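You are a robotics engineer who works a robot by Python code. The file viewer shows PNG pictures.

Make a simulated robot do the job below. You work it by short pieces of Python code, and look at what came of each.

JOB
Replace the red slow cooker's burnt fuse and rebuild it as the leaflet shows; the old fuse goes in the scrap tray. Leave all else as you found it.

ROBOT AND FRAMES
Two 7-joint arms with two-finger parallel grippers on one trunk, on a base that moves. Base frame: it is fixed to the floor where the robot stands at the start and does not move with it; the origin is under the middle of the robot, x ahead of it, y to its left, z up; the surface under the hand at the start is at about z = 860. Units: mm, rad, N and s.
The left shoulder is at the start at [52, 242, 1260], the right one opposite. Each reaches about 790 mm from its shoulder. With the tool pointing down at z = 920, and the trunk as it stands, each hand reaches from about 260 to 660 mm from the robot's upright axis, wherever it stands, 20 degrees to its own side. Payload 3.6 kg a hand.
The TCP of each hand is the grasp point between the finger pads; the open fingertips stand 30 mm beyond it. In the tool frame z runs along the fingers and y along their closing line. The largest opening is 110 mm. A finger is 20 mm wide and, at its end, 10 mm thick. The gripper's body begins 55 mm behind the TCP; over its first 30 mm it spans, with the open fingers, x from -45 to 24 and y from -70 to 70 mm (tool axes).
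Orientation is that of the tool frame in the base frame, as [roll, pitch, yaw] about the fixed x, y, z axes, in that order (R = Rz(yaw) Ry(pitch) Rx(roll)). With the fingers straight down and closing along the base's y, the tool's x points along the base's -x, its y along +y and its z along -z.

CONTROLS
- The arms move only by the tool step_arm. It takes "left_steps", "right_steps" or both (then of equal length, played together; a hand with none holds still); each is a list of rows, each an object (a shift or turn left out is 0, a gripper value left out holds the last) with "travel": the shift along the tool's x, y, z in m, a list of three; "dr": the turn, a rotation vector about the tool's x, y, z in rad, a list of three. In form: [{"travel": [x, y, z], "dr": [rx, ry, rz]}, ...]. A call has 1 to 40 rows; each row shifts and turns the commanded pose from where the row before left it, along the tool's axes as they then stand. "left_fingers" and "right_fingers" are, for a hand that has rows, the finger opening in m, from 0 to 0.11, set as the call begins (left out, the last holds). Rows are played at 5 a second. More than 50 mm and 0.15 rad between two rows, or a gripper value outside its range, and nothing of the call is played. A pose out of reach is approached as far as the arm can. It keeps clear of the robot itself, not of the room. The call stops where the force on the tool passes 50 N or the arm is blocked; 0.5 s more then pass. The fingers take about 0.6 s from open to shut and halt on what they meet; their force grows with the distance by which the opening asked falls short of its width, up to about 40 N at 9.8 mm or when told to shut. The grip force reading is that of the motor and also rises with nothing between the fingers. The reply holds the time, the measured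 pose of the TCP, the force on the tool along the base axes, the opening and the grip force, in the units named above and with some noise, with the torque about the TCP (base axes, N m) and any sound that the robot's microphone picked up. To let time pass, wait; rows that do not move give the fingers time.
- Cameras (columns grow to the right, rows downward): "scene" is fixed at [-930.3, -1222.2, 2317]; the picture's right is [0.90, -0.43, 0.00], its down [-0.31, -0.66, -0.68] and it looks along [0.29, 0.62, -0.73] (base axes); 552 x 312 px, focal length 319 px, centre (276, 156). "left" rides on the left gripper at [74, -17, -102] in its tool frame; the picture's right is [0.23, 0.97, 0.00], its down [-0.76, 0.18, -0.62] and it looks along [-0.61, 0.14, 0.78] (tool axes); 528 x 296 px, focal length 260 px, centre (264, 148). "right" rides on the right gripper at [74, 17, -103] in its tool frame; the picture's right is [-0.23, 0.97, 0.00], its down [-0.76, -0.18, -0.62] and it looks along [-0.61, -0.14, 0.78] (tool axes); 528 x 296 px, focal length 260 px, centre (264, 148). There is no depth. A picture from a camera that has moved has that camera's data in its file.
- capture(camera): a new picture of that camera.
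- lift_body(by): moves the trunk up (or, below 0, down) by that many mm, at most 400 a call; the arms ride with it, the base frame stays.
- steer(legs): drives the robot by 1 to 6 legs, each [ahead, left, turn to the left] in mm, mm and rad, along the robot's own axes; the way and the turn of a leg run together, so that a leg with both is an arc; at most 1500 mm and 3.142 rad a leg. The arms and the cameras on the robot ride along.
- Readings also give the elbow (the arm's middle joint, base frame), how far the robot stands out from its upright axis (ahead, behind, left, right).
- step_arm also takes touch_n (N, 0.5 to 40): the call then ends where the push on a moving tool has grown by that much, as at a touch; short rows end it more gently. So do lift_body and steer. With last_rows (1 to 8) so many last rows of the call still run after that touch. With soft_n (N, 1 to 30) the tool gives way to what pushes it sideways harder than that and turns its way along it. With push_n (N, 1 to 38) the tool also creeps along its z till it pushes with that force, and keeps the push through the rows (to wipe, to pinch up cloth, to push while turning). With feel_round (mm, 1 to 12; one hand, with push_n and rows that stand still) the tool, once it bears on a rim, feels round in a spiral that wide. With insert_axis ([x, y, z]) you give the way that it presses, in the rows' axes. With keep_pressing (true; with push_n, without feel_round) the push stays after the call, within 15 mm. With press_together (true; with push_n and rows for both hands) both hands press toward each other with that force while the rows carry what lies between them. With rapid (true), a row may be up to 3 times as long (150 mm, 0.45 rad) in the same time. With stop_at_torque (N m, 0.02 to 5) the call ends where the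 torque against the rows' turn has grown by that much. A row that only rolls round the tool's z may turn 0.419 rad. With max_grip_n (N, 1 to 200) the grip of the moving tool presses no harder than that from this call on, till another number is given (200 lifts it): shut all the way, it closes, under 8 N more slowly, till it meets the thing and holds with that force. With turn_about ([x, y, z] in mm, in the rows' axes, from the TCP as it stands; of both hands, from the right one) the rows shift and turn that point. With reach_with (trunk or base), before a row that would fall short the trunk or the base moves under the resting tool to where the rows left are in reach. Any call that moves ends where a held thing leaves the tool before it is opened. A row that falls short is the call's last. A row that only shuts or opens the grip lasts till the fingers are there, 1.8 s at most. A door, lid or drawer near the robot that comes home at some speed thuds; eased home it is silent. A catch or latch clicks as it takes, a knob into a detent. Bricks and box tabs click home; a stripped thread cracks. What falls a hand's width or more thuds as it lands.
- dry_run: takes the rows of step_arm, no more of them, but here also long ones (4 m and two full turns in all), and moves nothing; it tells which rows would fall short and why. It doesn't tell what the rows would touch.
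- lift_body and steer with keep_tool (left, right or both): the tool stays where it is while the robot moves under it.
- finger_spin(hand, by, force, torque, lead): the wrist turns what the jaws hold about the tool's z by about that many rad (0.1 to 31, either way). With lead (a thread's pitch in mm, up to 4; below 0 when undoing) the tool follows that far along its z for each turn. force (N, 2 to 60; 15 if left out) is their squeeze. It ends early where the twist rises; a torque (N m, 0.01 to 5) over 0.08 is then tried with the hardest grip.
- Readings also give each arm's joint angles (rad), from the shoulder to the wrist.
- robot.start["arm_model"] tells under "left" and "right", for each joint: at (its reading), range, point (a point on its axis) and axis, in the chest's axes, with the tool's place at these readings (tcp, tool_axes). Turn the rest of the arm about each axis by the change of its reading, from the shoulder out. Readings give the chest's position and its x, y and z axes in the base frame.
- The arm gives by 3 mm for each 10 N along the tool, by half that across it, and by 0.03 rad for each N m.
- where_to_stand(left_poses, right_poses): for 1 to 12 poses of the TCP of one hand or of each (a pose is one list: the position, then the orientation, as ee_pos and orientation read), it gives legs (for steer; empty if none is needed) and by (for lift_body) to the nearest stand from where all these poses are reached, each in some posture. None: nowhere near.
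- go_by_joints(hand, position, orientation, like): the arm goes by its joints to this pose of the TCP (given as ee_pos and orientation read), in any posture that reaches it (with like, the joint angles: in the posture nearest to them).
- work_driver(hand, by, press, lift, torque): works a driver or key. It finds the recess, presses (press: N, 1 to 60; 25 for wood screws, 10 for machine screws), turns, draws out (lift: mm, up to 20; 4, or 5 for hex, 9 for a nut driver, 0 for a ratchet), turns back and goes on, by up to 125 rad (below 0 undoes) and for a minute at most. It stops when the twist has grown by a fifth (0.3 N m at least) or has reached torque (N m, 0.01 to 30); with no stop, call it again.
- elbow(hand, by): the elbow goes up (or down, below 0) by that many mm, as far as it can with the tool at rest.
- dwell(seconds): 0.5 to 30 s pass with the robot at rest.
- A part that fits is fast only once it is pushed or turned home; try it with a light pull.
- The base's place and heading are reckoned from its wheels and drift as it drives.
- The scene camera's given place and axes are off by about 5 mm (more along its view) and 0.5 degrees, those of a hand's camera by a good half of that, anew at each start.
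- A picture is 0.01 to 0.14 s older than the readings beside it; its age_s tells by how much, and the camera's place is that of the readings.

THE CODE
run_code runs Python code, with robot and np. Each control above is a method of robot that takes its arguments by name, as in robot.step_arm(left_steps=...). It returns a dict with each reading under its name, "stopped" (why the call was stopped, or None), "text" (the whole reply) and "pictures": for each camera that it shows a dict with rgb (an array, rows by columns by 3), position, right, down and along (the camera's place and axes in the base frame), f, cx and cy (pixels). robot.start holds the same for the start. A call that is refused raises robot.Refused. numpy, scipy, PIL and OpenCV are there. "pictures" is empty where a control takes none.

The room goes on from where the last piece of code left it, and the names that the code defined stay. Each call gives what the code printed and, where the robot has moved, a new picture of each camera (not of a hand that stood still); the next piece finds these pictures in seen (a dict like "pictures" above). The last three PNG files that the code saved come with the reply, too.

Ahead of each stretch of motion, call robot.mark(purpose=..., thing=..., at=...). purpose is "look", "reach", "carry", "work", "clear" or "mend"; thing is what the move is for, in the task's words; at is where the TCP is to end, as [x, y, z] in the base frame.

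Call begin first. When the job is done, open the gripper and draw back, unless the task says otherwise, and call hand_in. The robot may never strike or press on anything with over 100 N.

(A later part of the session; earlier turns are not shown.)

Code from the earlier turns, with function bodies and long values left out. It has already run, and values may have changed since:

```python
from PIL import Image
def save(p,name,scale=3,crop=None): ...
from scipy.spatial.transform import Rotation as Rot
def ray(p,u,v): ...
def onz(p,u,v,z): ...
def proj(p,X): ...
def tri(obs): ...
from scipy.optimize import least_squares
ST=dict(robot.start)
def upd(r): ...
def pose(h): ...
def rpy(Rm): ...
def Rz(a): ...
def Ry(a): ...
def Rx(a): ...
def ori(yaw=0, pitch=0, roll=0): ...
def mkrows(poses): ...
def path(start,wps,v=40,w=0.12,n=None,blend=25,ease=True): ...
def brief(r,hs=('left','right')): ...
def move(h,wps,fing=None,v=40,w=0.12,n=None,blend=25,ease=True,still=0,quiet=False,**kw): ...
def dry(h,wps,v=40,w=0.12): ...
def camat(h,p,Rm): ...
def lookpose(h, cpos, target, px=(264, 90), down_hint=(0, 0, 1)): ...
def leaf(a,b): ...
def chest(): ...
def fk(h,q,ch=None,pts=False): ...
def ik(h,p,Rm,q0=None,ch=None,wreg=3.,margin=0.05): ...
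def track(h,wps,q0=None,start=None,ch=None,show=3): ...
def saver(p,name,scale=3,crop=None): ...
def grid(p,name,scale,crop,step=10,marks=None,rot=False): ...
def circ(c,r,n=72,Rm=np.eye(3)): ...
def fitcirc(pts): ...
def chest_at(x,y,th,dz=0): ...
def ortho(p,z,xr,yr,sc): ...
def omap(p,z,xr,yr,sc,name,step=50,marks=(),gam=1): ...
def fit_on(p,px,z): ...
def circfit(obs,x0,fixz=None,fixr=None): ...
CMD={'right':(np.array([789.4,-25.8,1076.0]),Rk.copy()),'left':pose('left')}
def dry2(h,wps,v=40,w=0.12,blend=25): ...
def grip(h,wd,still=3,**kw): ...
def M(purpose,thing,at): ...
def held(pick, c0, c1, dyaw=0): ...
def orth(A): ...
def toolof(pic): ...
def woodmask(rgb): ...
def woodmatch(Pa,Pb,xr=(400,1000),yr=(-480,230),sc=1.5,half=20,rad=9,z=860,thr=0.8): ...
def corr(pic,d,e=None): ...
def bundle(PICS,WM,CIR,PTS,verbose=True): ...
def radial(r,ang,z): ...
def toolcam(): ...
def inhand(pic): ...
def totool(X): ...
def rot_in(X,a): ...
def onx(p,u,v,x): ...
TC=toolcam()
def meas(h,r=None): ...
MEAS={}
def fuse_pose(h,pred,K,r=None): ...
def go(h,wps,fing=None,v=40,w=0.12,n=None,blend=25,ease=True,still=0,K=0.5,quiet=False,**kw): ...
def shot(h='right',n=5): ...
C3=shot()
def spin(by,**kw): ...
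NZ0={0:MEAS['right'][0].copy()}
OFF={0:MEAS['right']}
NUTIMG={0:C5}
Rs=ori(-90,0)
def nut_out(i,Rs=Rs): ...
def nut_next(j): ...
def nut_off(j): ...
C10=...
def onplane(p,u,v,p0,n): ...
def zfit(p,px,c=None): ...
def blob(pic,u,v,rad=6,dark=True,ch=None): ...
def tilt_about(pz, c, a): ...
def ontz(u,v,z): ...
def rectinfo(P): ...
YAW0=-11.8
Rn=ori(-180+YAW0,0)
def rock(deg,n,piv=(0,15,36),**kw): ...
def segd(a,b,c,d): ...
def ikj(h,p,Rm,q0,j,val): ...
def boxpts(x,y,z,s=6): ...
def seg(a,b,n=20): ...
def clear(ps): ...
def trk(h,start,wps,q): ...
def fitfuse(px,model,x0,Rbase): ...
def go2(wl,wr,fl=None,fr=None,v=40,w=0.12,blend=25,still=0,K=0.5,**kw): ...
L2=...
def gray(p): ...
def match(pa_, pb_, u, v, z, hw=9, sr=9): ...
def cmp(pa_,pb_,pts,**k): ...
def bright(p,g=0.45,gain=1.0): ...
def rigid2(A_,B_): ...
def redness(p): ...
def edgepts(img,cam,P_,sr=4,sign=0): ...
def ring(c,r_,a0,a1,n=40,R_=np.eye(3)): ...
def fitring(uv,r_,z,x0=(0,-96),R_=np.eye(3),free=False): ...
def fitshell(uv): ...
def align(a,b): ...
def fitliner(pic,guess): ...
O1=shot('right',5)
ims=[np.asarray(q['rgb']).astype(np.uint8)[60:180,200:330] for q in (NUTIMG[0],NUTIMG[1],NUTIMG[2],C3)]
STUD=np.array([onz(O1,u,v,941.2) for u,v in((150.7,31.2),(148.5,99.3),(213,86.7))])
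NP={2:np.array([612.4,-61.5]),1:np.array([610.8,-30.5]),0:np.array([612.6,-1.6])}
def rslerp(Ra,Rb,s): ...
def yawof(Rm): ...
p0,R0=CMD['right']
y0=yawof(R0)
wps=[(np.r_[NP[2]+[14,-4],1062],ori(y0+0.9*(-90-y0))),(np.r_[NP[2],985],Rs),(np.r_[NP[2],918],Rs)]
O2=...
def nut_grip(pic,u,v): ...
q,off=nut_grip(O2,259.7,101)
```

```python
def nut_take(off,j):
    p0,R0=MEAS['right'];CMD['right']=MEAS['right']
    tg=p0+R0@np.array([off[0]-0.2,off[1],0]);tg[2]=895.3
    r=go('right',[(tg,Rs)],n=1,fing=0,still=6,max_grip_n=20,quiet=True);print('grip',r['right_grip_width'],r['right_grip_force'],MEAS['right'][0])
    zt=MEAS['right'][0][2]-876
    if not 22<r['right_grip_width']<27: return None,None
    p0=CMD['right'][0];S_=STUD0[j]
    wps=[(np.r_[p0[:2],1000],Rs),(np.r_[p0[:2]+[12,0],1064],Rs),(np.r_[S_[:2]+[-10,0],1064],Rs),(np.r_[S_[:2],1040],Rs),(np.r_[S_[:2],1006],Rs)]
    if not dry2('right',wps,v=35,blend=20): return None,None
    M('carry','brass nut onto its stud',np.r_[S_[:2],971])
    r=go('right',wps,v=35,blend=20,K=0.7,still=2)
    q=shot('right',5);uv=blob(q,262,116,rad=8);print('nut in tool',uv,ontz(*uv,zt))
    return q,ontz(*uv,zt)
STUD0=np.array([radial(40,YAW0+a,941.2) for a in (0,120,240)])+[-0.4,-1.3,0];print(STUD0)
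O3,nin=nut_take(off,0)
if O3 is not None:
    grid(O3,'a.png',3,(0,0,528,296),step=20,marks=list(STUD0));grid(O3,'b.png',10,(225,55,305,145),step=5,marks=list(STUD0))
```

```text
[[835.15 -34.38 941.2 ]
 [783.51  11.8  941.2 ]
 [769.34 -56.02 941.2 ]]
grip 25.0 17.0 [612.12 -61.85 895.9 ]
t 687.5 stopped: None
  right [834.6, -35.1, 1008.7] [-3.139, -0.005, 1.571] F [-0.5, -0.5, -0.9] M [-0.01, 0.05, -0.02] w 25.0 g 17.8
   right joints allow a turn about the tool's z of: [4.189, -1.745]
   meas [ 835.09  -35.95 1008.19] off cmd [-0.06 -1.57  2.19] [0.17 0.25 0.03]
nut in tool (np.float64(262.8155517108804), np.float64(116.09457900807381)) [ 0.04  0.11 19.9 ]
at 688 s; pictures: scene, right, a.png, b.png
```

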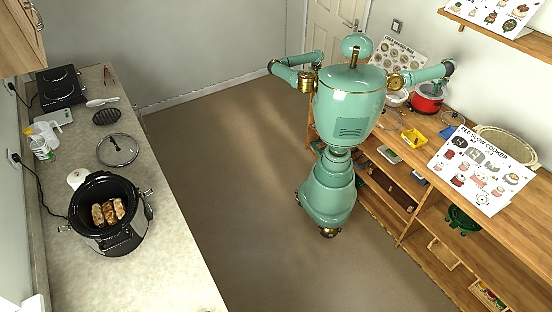

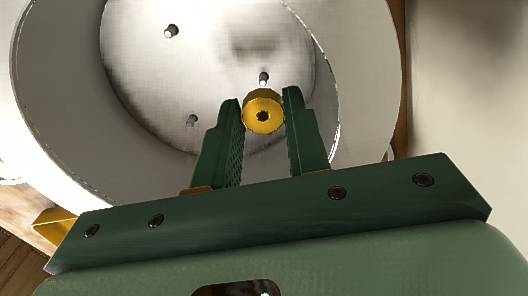

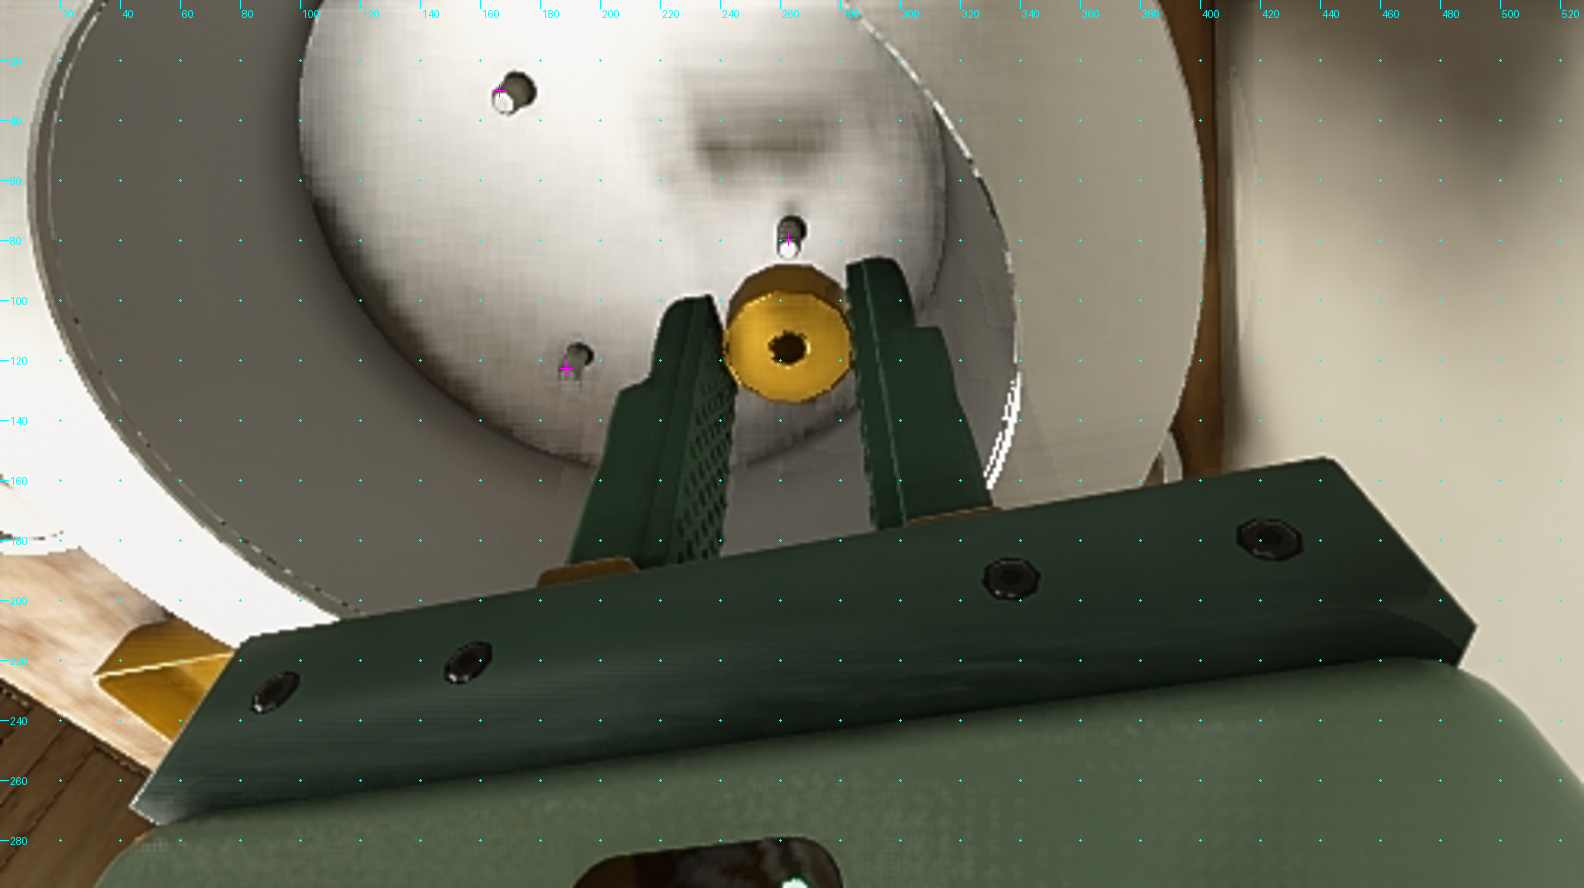

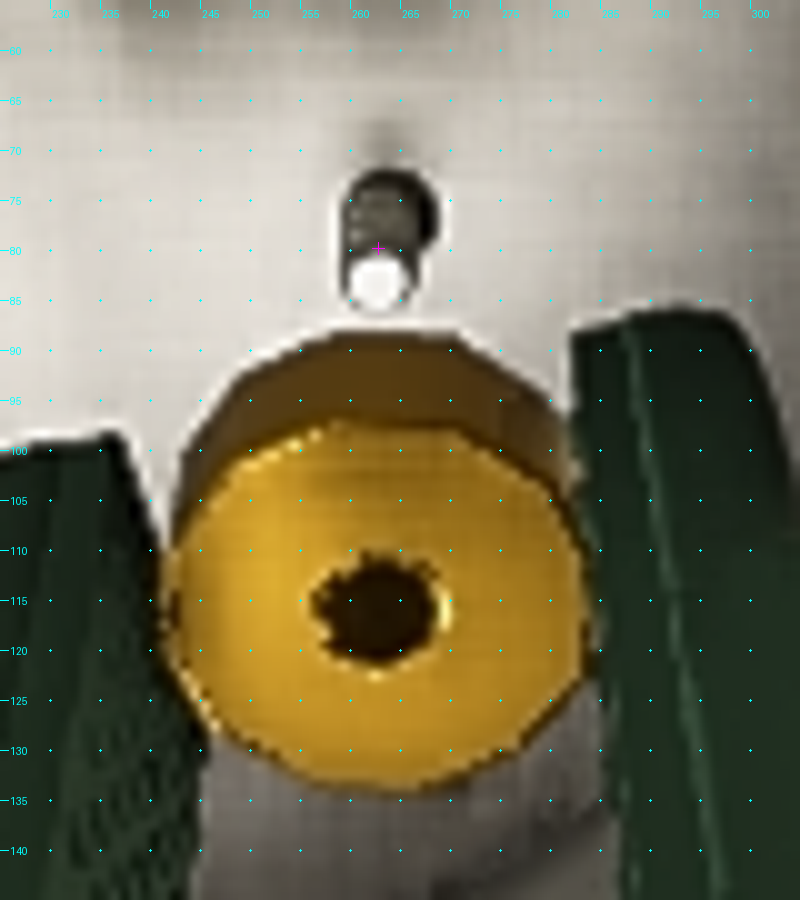

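```python
grid(O3,'b.png',10,(155,15,205,135),step=5)
for z in (939.5,941.2,943):
    W=np.array([onz(O3,u,v,z) for u,v in((262.7,83.3),(167.7,33.6),(190,125.3))]);print(z,W[:,:2].round(2).tolist(),[round(np.linalg.norm(W[i]-W[i-1]),2) for i in range(3)])
for z in (929.5,931,932.5):
    W=np.array([onz(O3,u,v,z) for u,v in((264,76.3),(172.5,30),(192.6,118.5))]);print('holes',z,W[:,:2].round(2).tolist(),[round(np.linalg.norm(W[i]-W[i-1]),2) for i in range(3)])
pt,Rt_=O3['tool'];print('nut bottom',pt+Rt_@(nin+[0,0,16]))
print('tri with O1',[tri([(O3,*a),(O1,*b)]) for a,b in zip(((262.7,83.3),(167.7,33.6),(190,125.3)),((150.7,31.2),(148.5,99.3),(213,86.7)))])
```

```text
939.5 [[834.26, -37.61], [782.57, 9.46], [768.43, -59.42]] [np.float64(69.35), np.float64(69.91), np.float64(70.32)]
941.2 [[834.45, -36.87], [783.26, 9.75], [769.25, -58.47]] [np.float64(68.68), np.float64(69.24), np.float64(69.65)]
943 [[834.65, -36.09], [783.98, 10.06], [770.12, -57.47]] [np.float64(67.98), np.float64(68.53), np.float64(68.93)]
holes 929.5 [[835.39, -36.74], [782.73, 9.15], [768.45, -59.14]] [np.float64(70.59), np.float64(69.84), np.float64(69.77)]
holes 931 [[835.54, -36.13], [783.31, 9.39], [769.13, -58.35]] [np.float64(70.03), np.float64(69.28), np.float64(69.21)]
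holes 932.5 [[835.69, -35.52], [783.88, 9.63], [769.82, -57.56]] [np.float64(69.46), np.float64(68.72), np.float64(68.65)]
nut bottom [835.1  -35.76 972.3 ]
tri with O1 [(array([834.31, -36.78, 941.39]), [array([-0.2,  0. ]), array([-0.1, -0.2])]), (array([783.36,   9.55, 940.23]), [array([ 0.7, -0.1]), array([0.2, 0.4])]), (array([769.24, -58.15, 941.8 ]), [array([-0.3,  0.1]), array([-0.1, -0.3])])]
at 688 s; pictures: b.png
```

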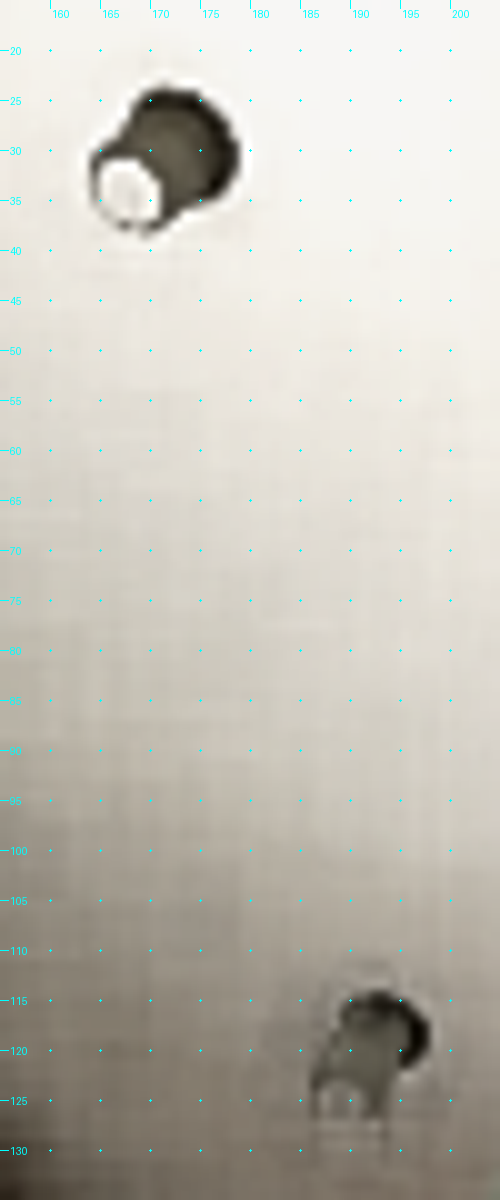

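```python
def nut_hover(pic,S_,nin,refs):
    pt,Rt_=pic['tool'];CMD['right']=MEAS['right']
    tg=np.r_[S_[:2],945]-Rs@(nin+[0,0,16])
    r=go('right',[(tg+[0,0,10],Rs),(tg,Rs)],v=6,blend=3,still=2)
    q=shot('right',4);o=cmp(pic,q,refs,hw=8,sr=6);sh=np.mean([Y-X for X,Y,c in o if c>0.85],0)
    pt,Rt_=q['tool'];nb=pt+Rt_@(nin+[0,0,16]);e=(S_+sh-nb)[:2];print('stud minus nut',e,'nut bottom z',nb[2])
    return q,e
S0=np.array([834.4,-36.8,941.2])
O4,e=nut_hover(O3,S0,nin,[(170.5,31.5,935),(191.5,121,935)])
grid(O4,'a.png',4,(100,0,400,190),step=10)
```

```text
t 689.4 stopped: None
  right [833.3, -33.3, 978.4] [3.138, 0.001, 1.573] F [0.0, 0.5, -0.2] M [0.02, -0.01, 0.04] w 25.0 g 17.6
   right joints allow a turn about the tool's z of: [4.363, -1.745]
   meas [834.3 -33.8 978.2] off cmd [ 0.02  3.03 -2.7 ] [-0.25 -0.06 -0.06]
   (170.5, 31.5, 935) [783.14   9.48] shift [0.32 1.03] 0.92
   (191.5, 121, 935) [769.14 -58.28] shift [0.77 1.3 ] 0.89
stud minus nut [ 0.37 -1.83] nut bottom z 942.2996276182473
at 689 s; pictures: scene, right, a.png
```

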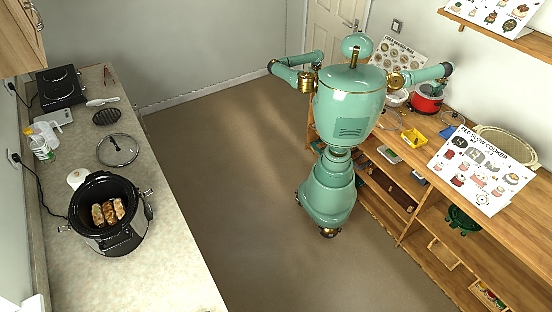

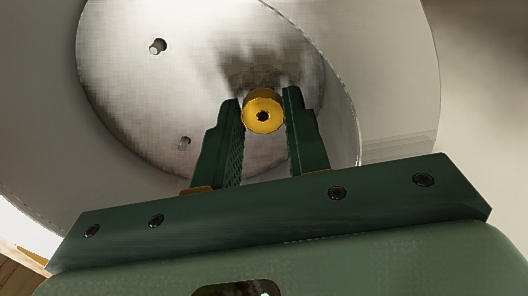

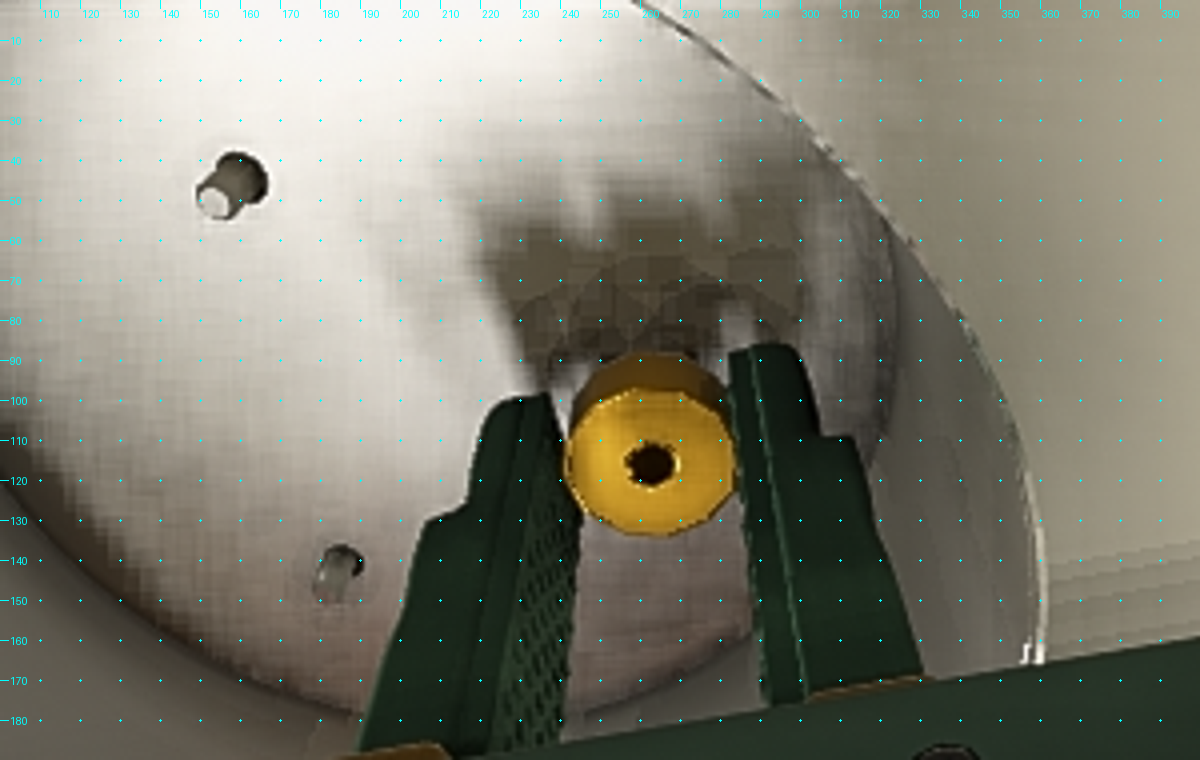

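```python
def pnp(pic0,pic1,pts,pxs=None):
    # translation of the tool between the pictures from matched points (orientation kept from the readings)
    pass
for (a,b,ref) in (((153.3,50.3),(182.5,147.3),'tips'),((160.3,44.3),(185.8,140.8),'holes')):
    A0,B0=(((167.7,33.6),(190,125.3)) if ref=='tips' else ((172.5,30),(192.6,118.5)))
    z0=O3['tool'][0][2]-(941.2 if ref=='tips' else 931)
    PA,PB,PS=ontz(*A0,z0),ontz(*B0,z0),ontz(262.7,83.3,O3['tool'][0][2]-941.2)
    def f(x): 
        Q=Rz(x[3]);return np.r_[proj(TC,Q@PA+x[:3])-a,proj(TC,Q@PB+x[:3])-b,x[3]*3]
    s=least_squares(f,[0,0,-28,0]);print(ref,s.x,np.abs(s.fun).max(),'stud in tool',Rz(s.x[3])@PS+s.x[:3])
```

```text
tips [ -1.63  -0.91 -26.37  -0.13] 0.696441026139496 stud in tool [-2.84 -1.35 40.63]
holes [ -0.34   1.57 -31.1   -0.01] 0.07052100717521625 stud in tool [-1.55  1.12 35.89]
at 689 s; pictures: none, as the robot has not moved
```

```python
def nut_down(e):
    p0,R0=MEAS['right'];CMD['right']=MEAS['right'];tg=p0+np.r_[e,0]
    ps=[(p0,R0),(tg+[0,0,-0.2],R0),(tg+[0,0,-0.6],R0)]+[(tg+[0,0,-0.6-1.5*i],R0) for i in range(1,10)]
    r=upd(robot.step_arm(right_steps=mkrows(ps),touch_n=3));fuse_pose('right',ps[-1],1,r);brief(r,('right',));print(MEAS['right'][0])
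    return r
r=nut_down(np.array([0.2,-2.0]))
O5=shot('right',4);grid(O5,'a.png',4,(100,0,400,190),step=10);print(blob(O5,262,116,rad=8))
```

```text
t 691.5 stopped: stopped in row 8 (right hand): the force on the tool changed by as much as was asked; the commanded pose now lies on the row's line, as far along as the tool got
  right [835.6, -36.4, 972.0] [3.136, 0.001, 1.573] F [1.2, 3.7, -1.1] M [0.11, -0.02, -0.02] w 25.0 g 17.6
   right joints allow a turn about the tool's z of: [4.363, -1.745] | stopped in row 8 (right hand): the force on the tool changed by as much as was asked; the commanded pose now lies on the row's line, as far along as the tool got
[835.05 -36.36 972.36]
(np.float64(262.8143557287492), np.float64(115.39295157025857))
at 691 s; pictures: scene, right, a.png
```

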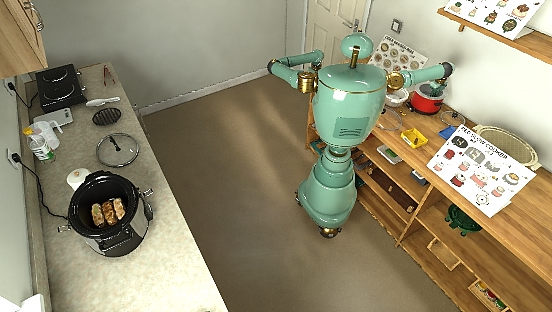

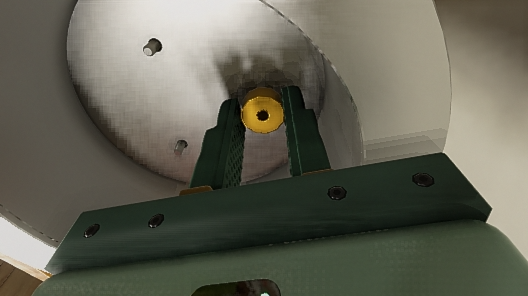

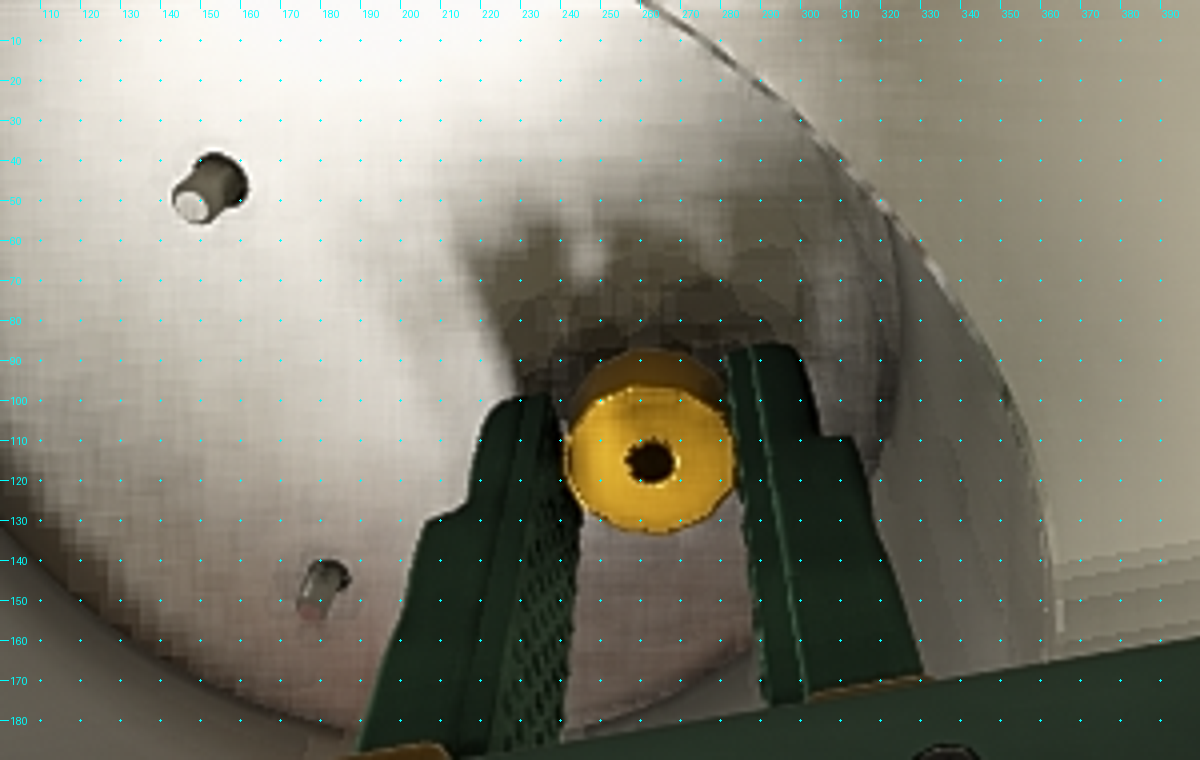

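```python
p0,R0=MEAS['right'];CMD['right']=MEAS['right']
M('work','screw the brass nut down',np.r_[p0[:2],967])
r=go('right',[(p0+[0.2,0.7,0],R0)],n=1,still=4,push_n=3);print(r.get('right_mean force'))
```

```text
t 692.6 stopped: None
  right [835.6, -36.4, 972.0] [3.136, 0.0, 1.572] F [2.7, -0.1, 1.6] M [0.01, -0.04, 0.03] w 25.0 g 17.4
   right joints allow a turn about the tool's z of: [4.363, -1.745]
   meas [835.05 -36.35 972.33] off cmd [-0.19 -0.69 -0.03] [-0.03  0.    0.03]
[2.95, 0.83, 3.3]
at 693 s; pictures: scene
```

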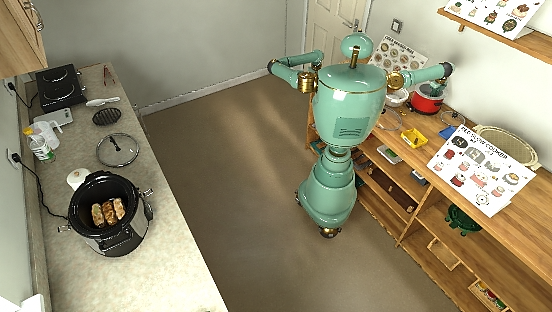

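```python
r=spin(31,force=15,torque=0.3,lead=1.0)
O6=shot('right',4);grid(O6,'a.png',3,(0,0,528,296),step=20);print(yawof(MEAS['right'][1]))
```

```text
t 752.9 stopped: None
  right [835.7, -37.1, 969.0] [3.132, 0.002, -2.455] F [-0.1, -0.4, -0.3] M [0.02, -0.03, 0.0] w 39.3 g 0.0
   fingers rolled: 19.722 | strokes: 7
   meas [835.84 -36.75 969.08] [-0.888, 2.199, -0.435, 1.119, -0.321, 0.925, 2.4]
39.24806761251298
at 753 s; pictures: scene, right, a.png
```

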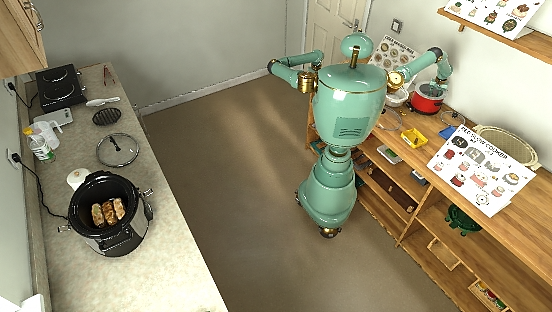

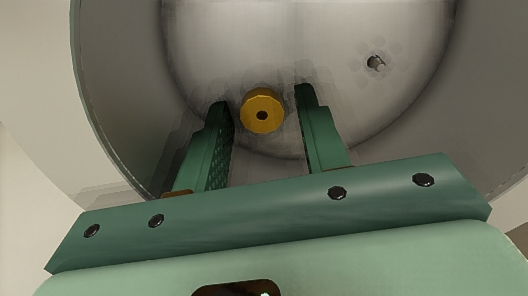

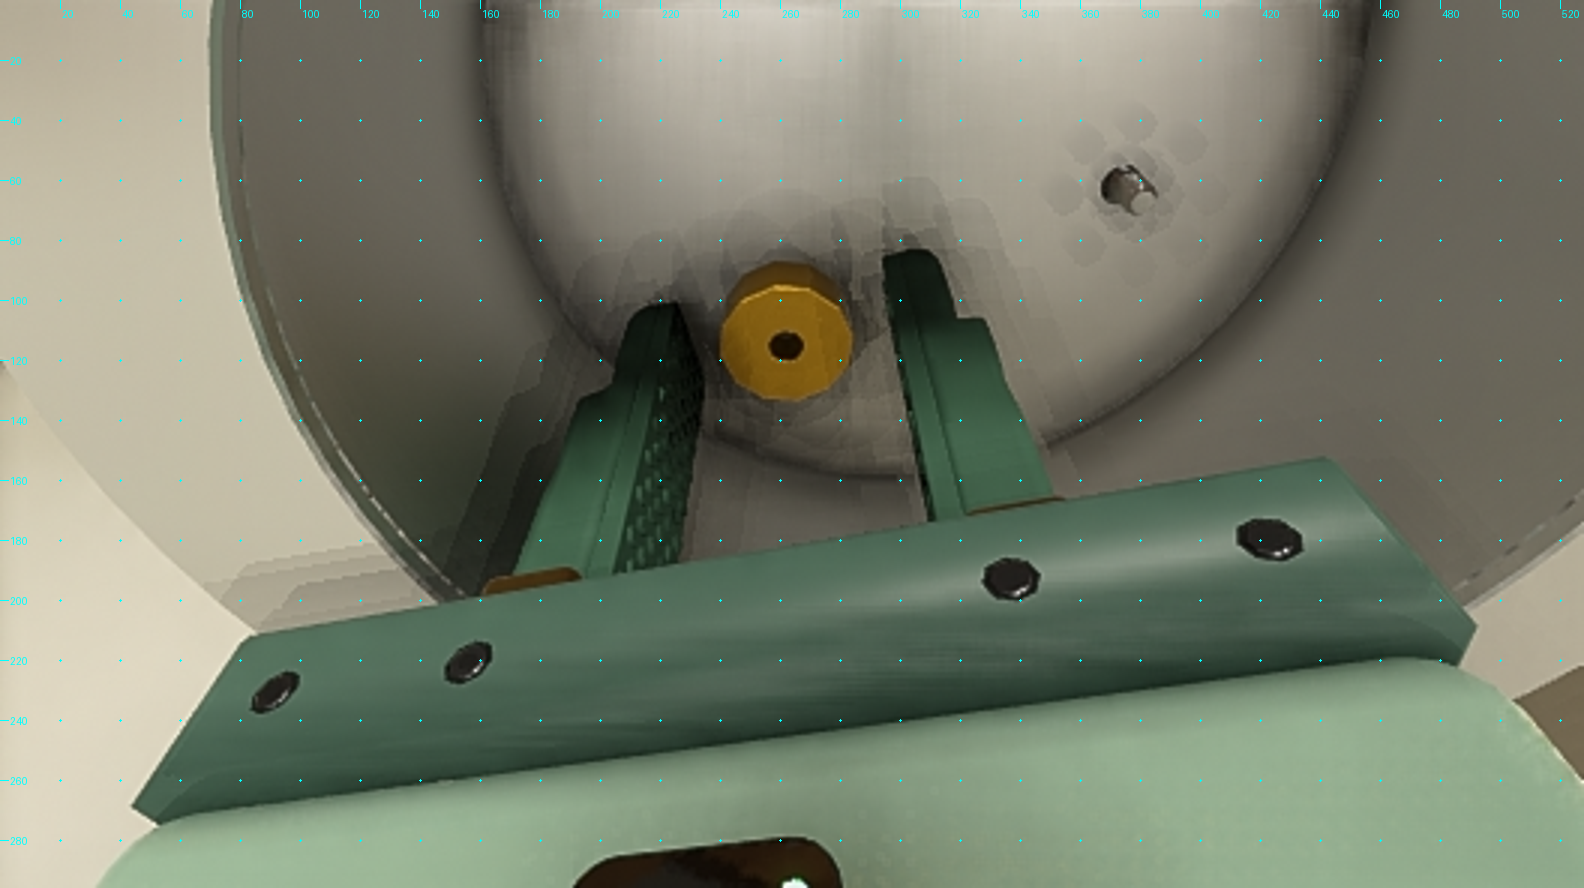

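```python
r=spin(31,force=15,torque=0.3,lead=1.0)
O7=shot('right',4);grid(O7,'a.png',3,(0,0,528,296),step=20);print(yawof(MEAS['right'][1]),blob(O7,262,116,rad=8),ST['right_elbow'])
```

```text
t 795.2 stopped: the twist at the wrist rose to the torque asked for
  right [835.2, -36.6, 968.5] [-3.141, 0.023, -0.973] F [-0.2, -0.4, -0.1] M [0.02, -0.03, -0.01] w 39.2 g 0.0
   fingers rolled: 7.226 | strokes: 5 | stopped: the twist at the wrist rose to the torque asked for
   meas [835.45 -36.26 968.95] [-0.805, 2.056, -0.257, 1.105, -0.709, 0.99, 1.091]
-235.68547563915337 (np.float64(262.1091981243784), np.float64(113.84500071046276)) [616.5, -119.2, 1330.2]
at 795 s; pictures: scene, right, a.png
```

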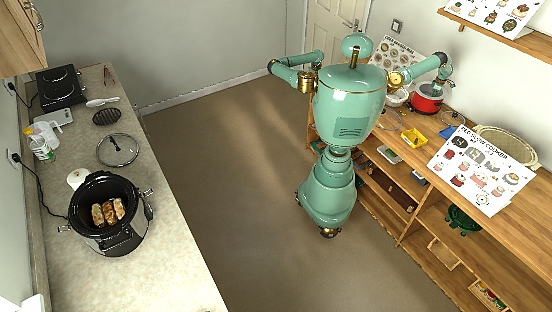

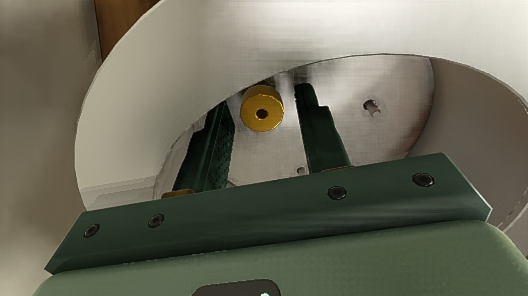

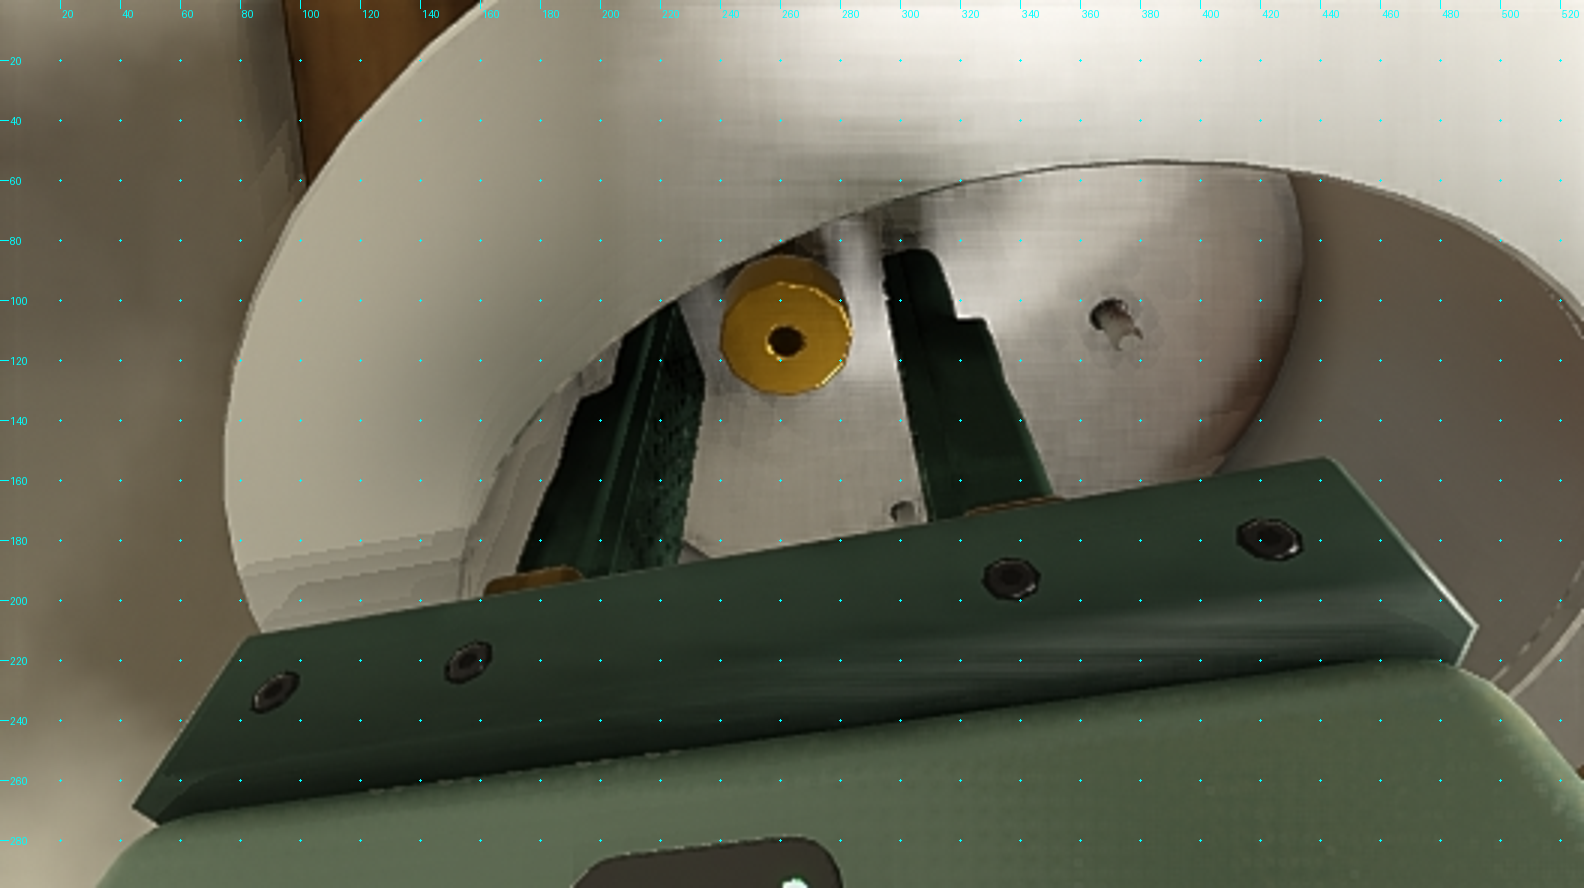

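```python
def nut_fetch(k):
    p0,R0=CMD['right'];y0=yawof(R0)
    if ST['right_joint angles'][6]>1.8 and y0>-100: y0-=360
    print('yaw',y0)
    M('clear','brass nut',np.r_[p0[:2],1062])
    wps=[(np.r_[p0[:2],1005],ori(y0)),(np.r_[p0[:2],1064],ori(y0+0.12*(-90-y0))),(np.r_[(p0[:2]+NP[k])/2,1066],ori(y0+0.5*(-90-y0))),(np.r_[NP[k]+[12,0],1062],ori(y0+0.9*(-90-y0))),(np.r_[NP[k],985],Rs),(np.r_[NP[k],918],Rs)]
    if not dry2('right',wps,v=35,w=0.14,blend=20): return
    r=go('right',wps[:1],v=14,quiet=True,ease=False)
    if r['bad']: return
    q0=shot('right',3)
    M('reach','brass nut',np.r_[NP[k],895])
    r=go('right',wps[1:],fing=40,v=35,w=0.14,blend=20,K=0.7,still=2)
    return q0,shot('right',4)
O8,O9=nut_fetch(1)
grid(O8,'a.png',3,(0,0,528,296),step=20);grid(O9,'b.png',6,(190,0,340,140),step=10,marks=[np.r_[NP[1],876]])
```

```text
yaw -235.68547563915337
t 801.4 stopped: None
  right [611.4, -33.3, 917.6] [3.139, -0.004, 1.569] F [0.3, -1.0, -0.2] M [0.01, -0.01, 0.01] w 39.2 g 0.0
   right joints allow a turn about the tool's z of: [3.142, -4.538]
   meas [611.86 -33.34 917.44] off cmd [ 1.06 -2.84 -0.56] [-0.15  0.18  0.16]
at 801 s; pictures: scene, right, a.png, b.png
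```

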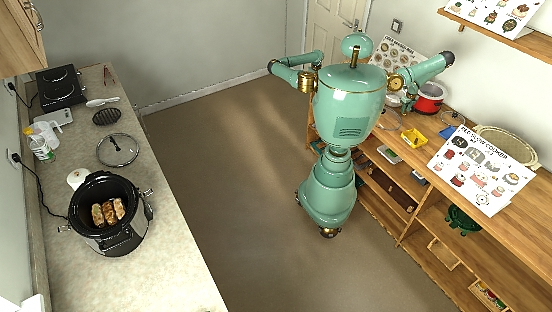

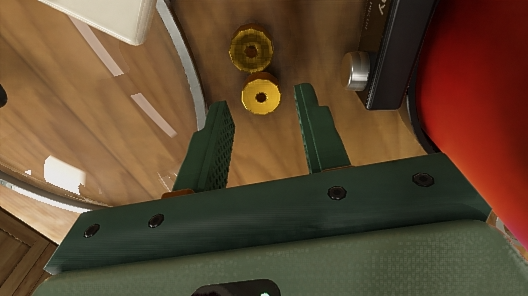

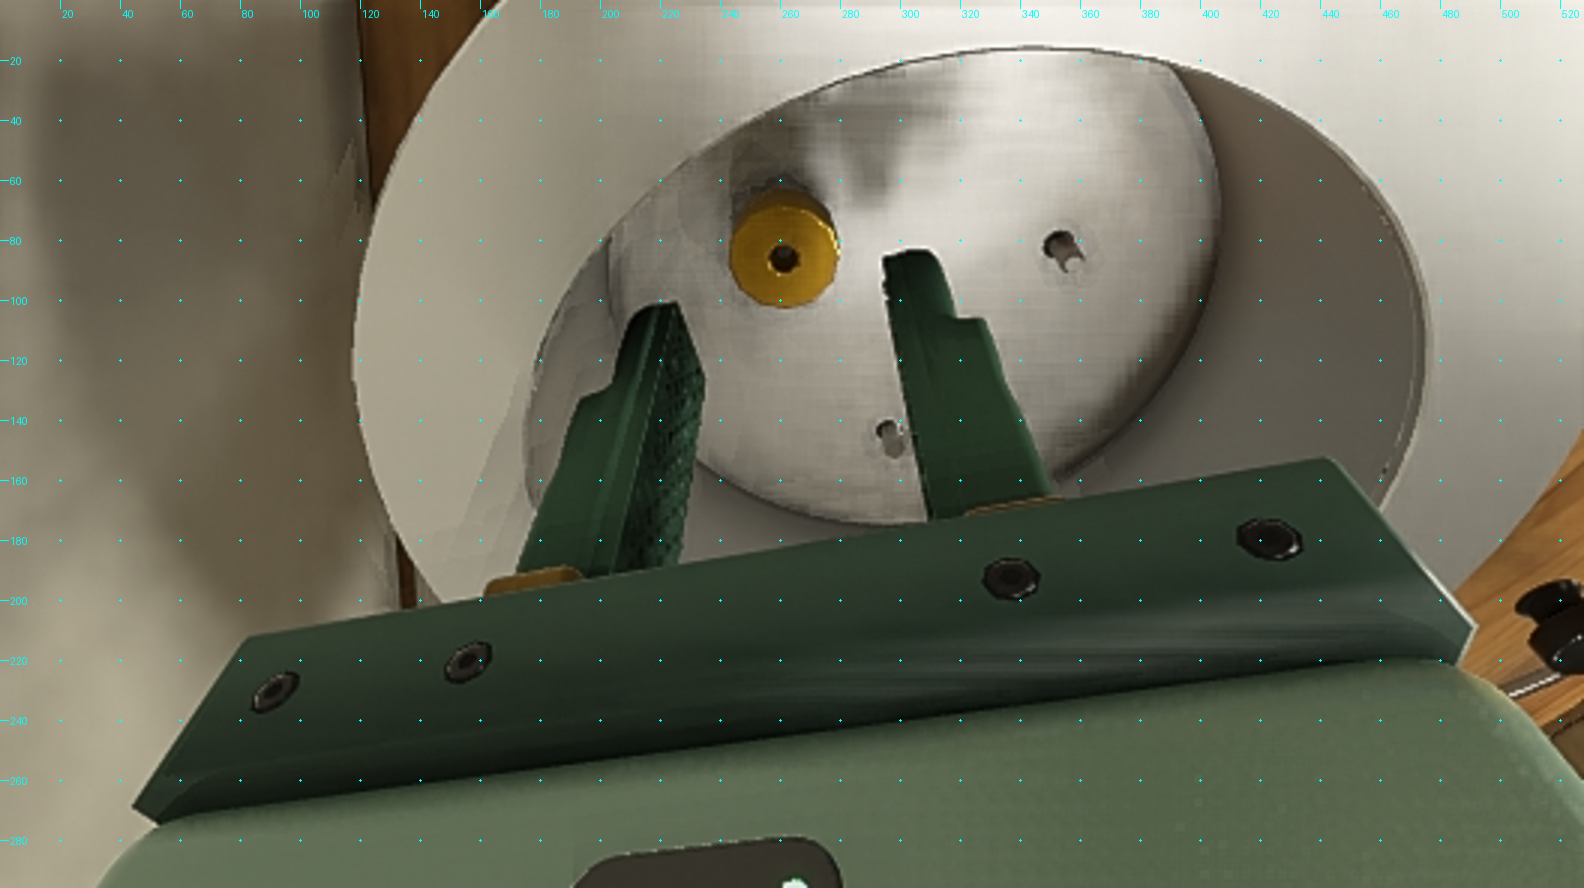

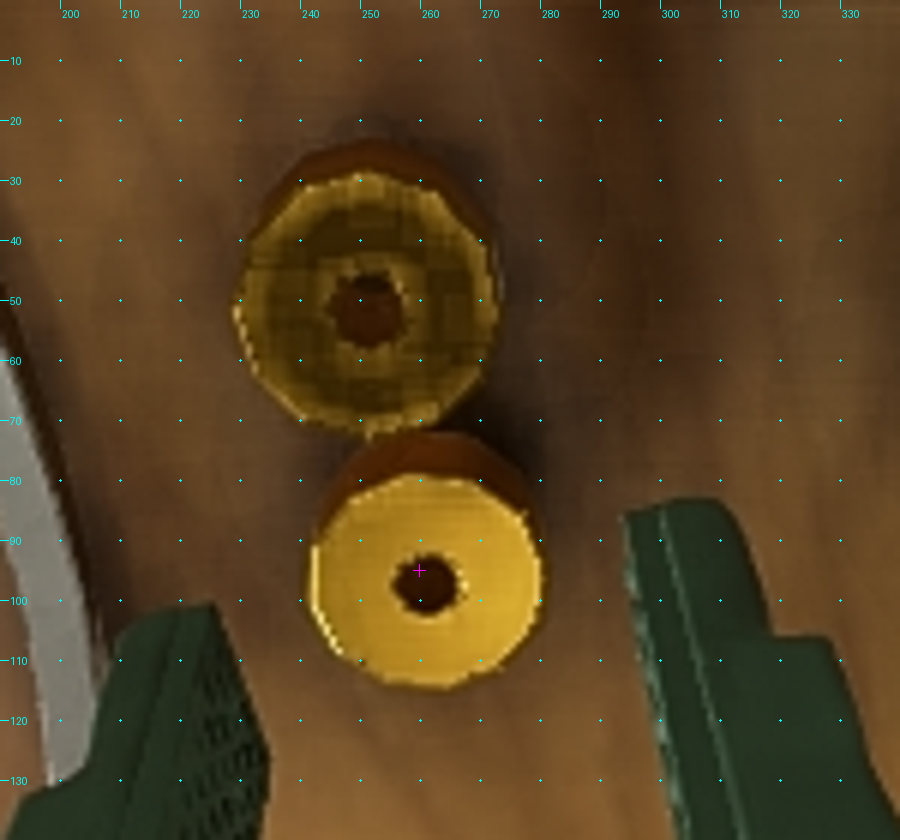

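```python
print('nut0 top',tri([(O7,262.1,113.85),(O8,261.2,86)]),tri([(O6,262,115.2),(O8,261.2,86)]))
print([onz(O8,u,v,941.2) for u,v in((358,87.7),(298,149.7))],onz(O8,261.2,86,947))
STUD0=np.array([[834.7,-36.3,941.2],[783.3,10.2,941.2],[769.1,-57.7,941.2]])
q,off=nut_grip(O9,261,97.2)
if np.abs(off[:2]).max()<3.5:
    P1,nin=nut_take(off,1)
    if P1 is not None:
        grid(P1,'a.png',3,(0,0,528,296),step=20,marks=list(STUD0));grid(P1,'b.png',10,(225,55,305,145),step=5,marks=list(STUD0))
```

```text
nut0 top (array([835.03, -35.61, 946.01]), [array([ 0.6, -0. ]), array([-0.5,  0. ])]) (array([835.21, -37.25, 949.4 ]), [array([-0., -0.]), array([-0.,  0.])])
[array([768.67, -57.36, 941.2 ]), array([784.1 ,   9.59, 941.2 ])] [834.84 -36.2  947.  ]
nut at (np.float64(261.0221083086986), np.float64(97.58157745770173)) [611.03 -32.35 876.  ]
t 803.3 stopped: None
  right [611.1, -29.6, 893.4] [-3.139, 0.005, 1.57] F [0.7, 0.5, 0.1] M [-0.01, 0.01, -0.01] w 39.2 g 0.0
   right joints allow a turn about the tool's z of: [3.142, -4.538]
   meas [612.04 -29.84 893.43] off cmd [ 1.01  2.51 -1.57] [ 0.16 -0.34  0.06]
in tool (np.float64(261.9607596384853), np.float64(120.27782045205682)) [-1.08 -0.64 17.43]
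grip 25.3 18.8 [610.02 -31.67 895.7 ]
t 807.9 stopped: None
  right [783.0, 9.8, 1007.7] [3.141, -0.003, 1.575] F [0.3, 0.2, 0.3] M [-0.01, -0.02, -0.02] w 25.3 g 18.5
   right joints allow a turn about the tool's z of: [4.712, -1.92]
   meas [ 783.34    9.28 1007.28] off cmd [ 0.04 -0.92  1.28] [-0.08  0.09 -0.22]
nut in tool (np.float64(262.8832764757449), np.float64(116.70701091031991)) [-0.25  0.09 19.7 ]
at 808 s; pictures: scene, right, a.png, b.png
```

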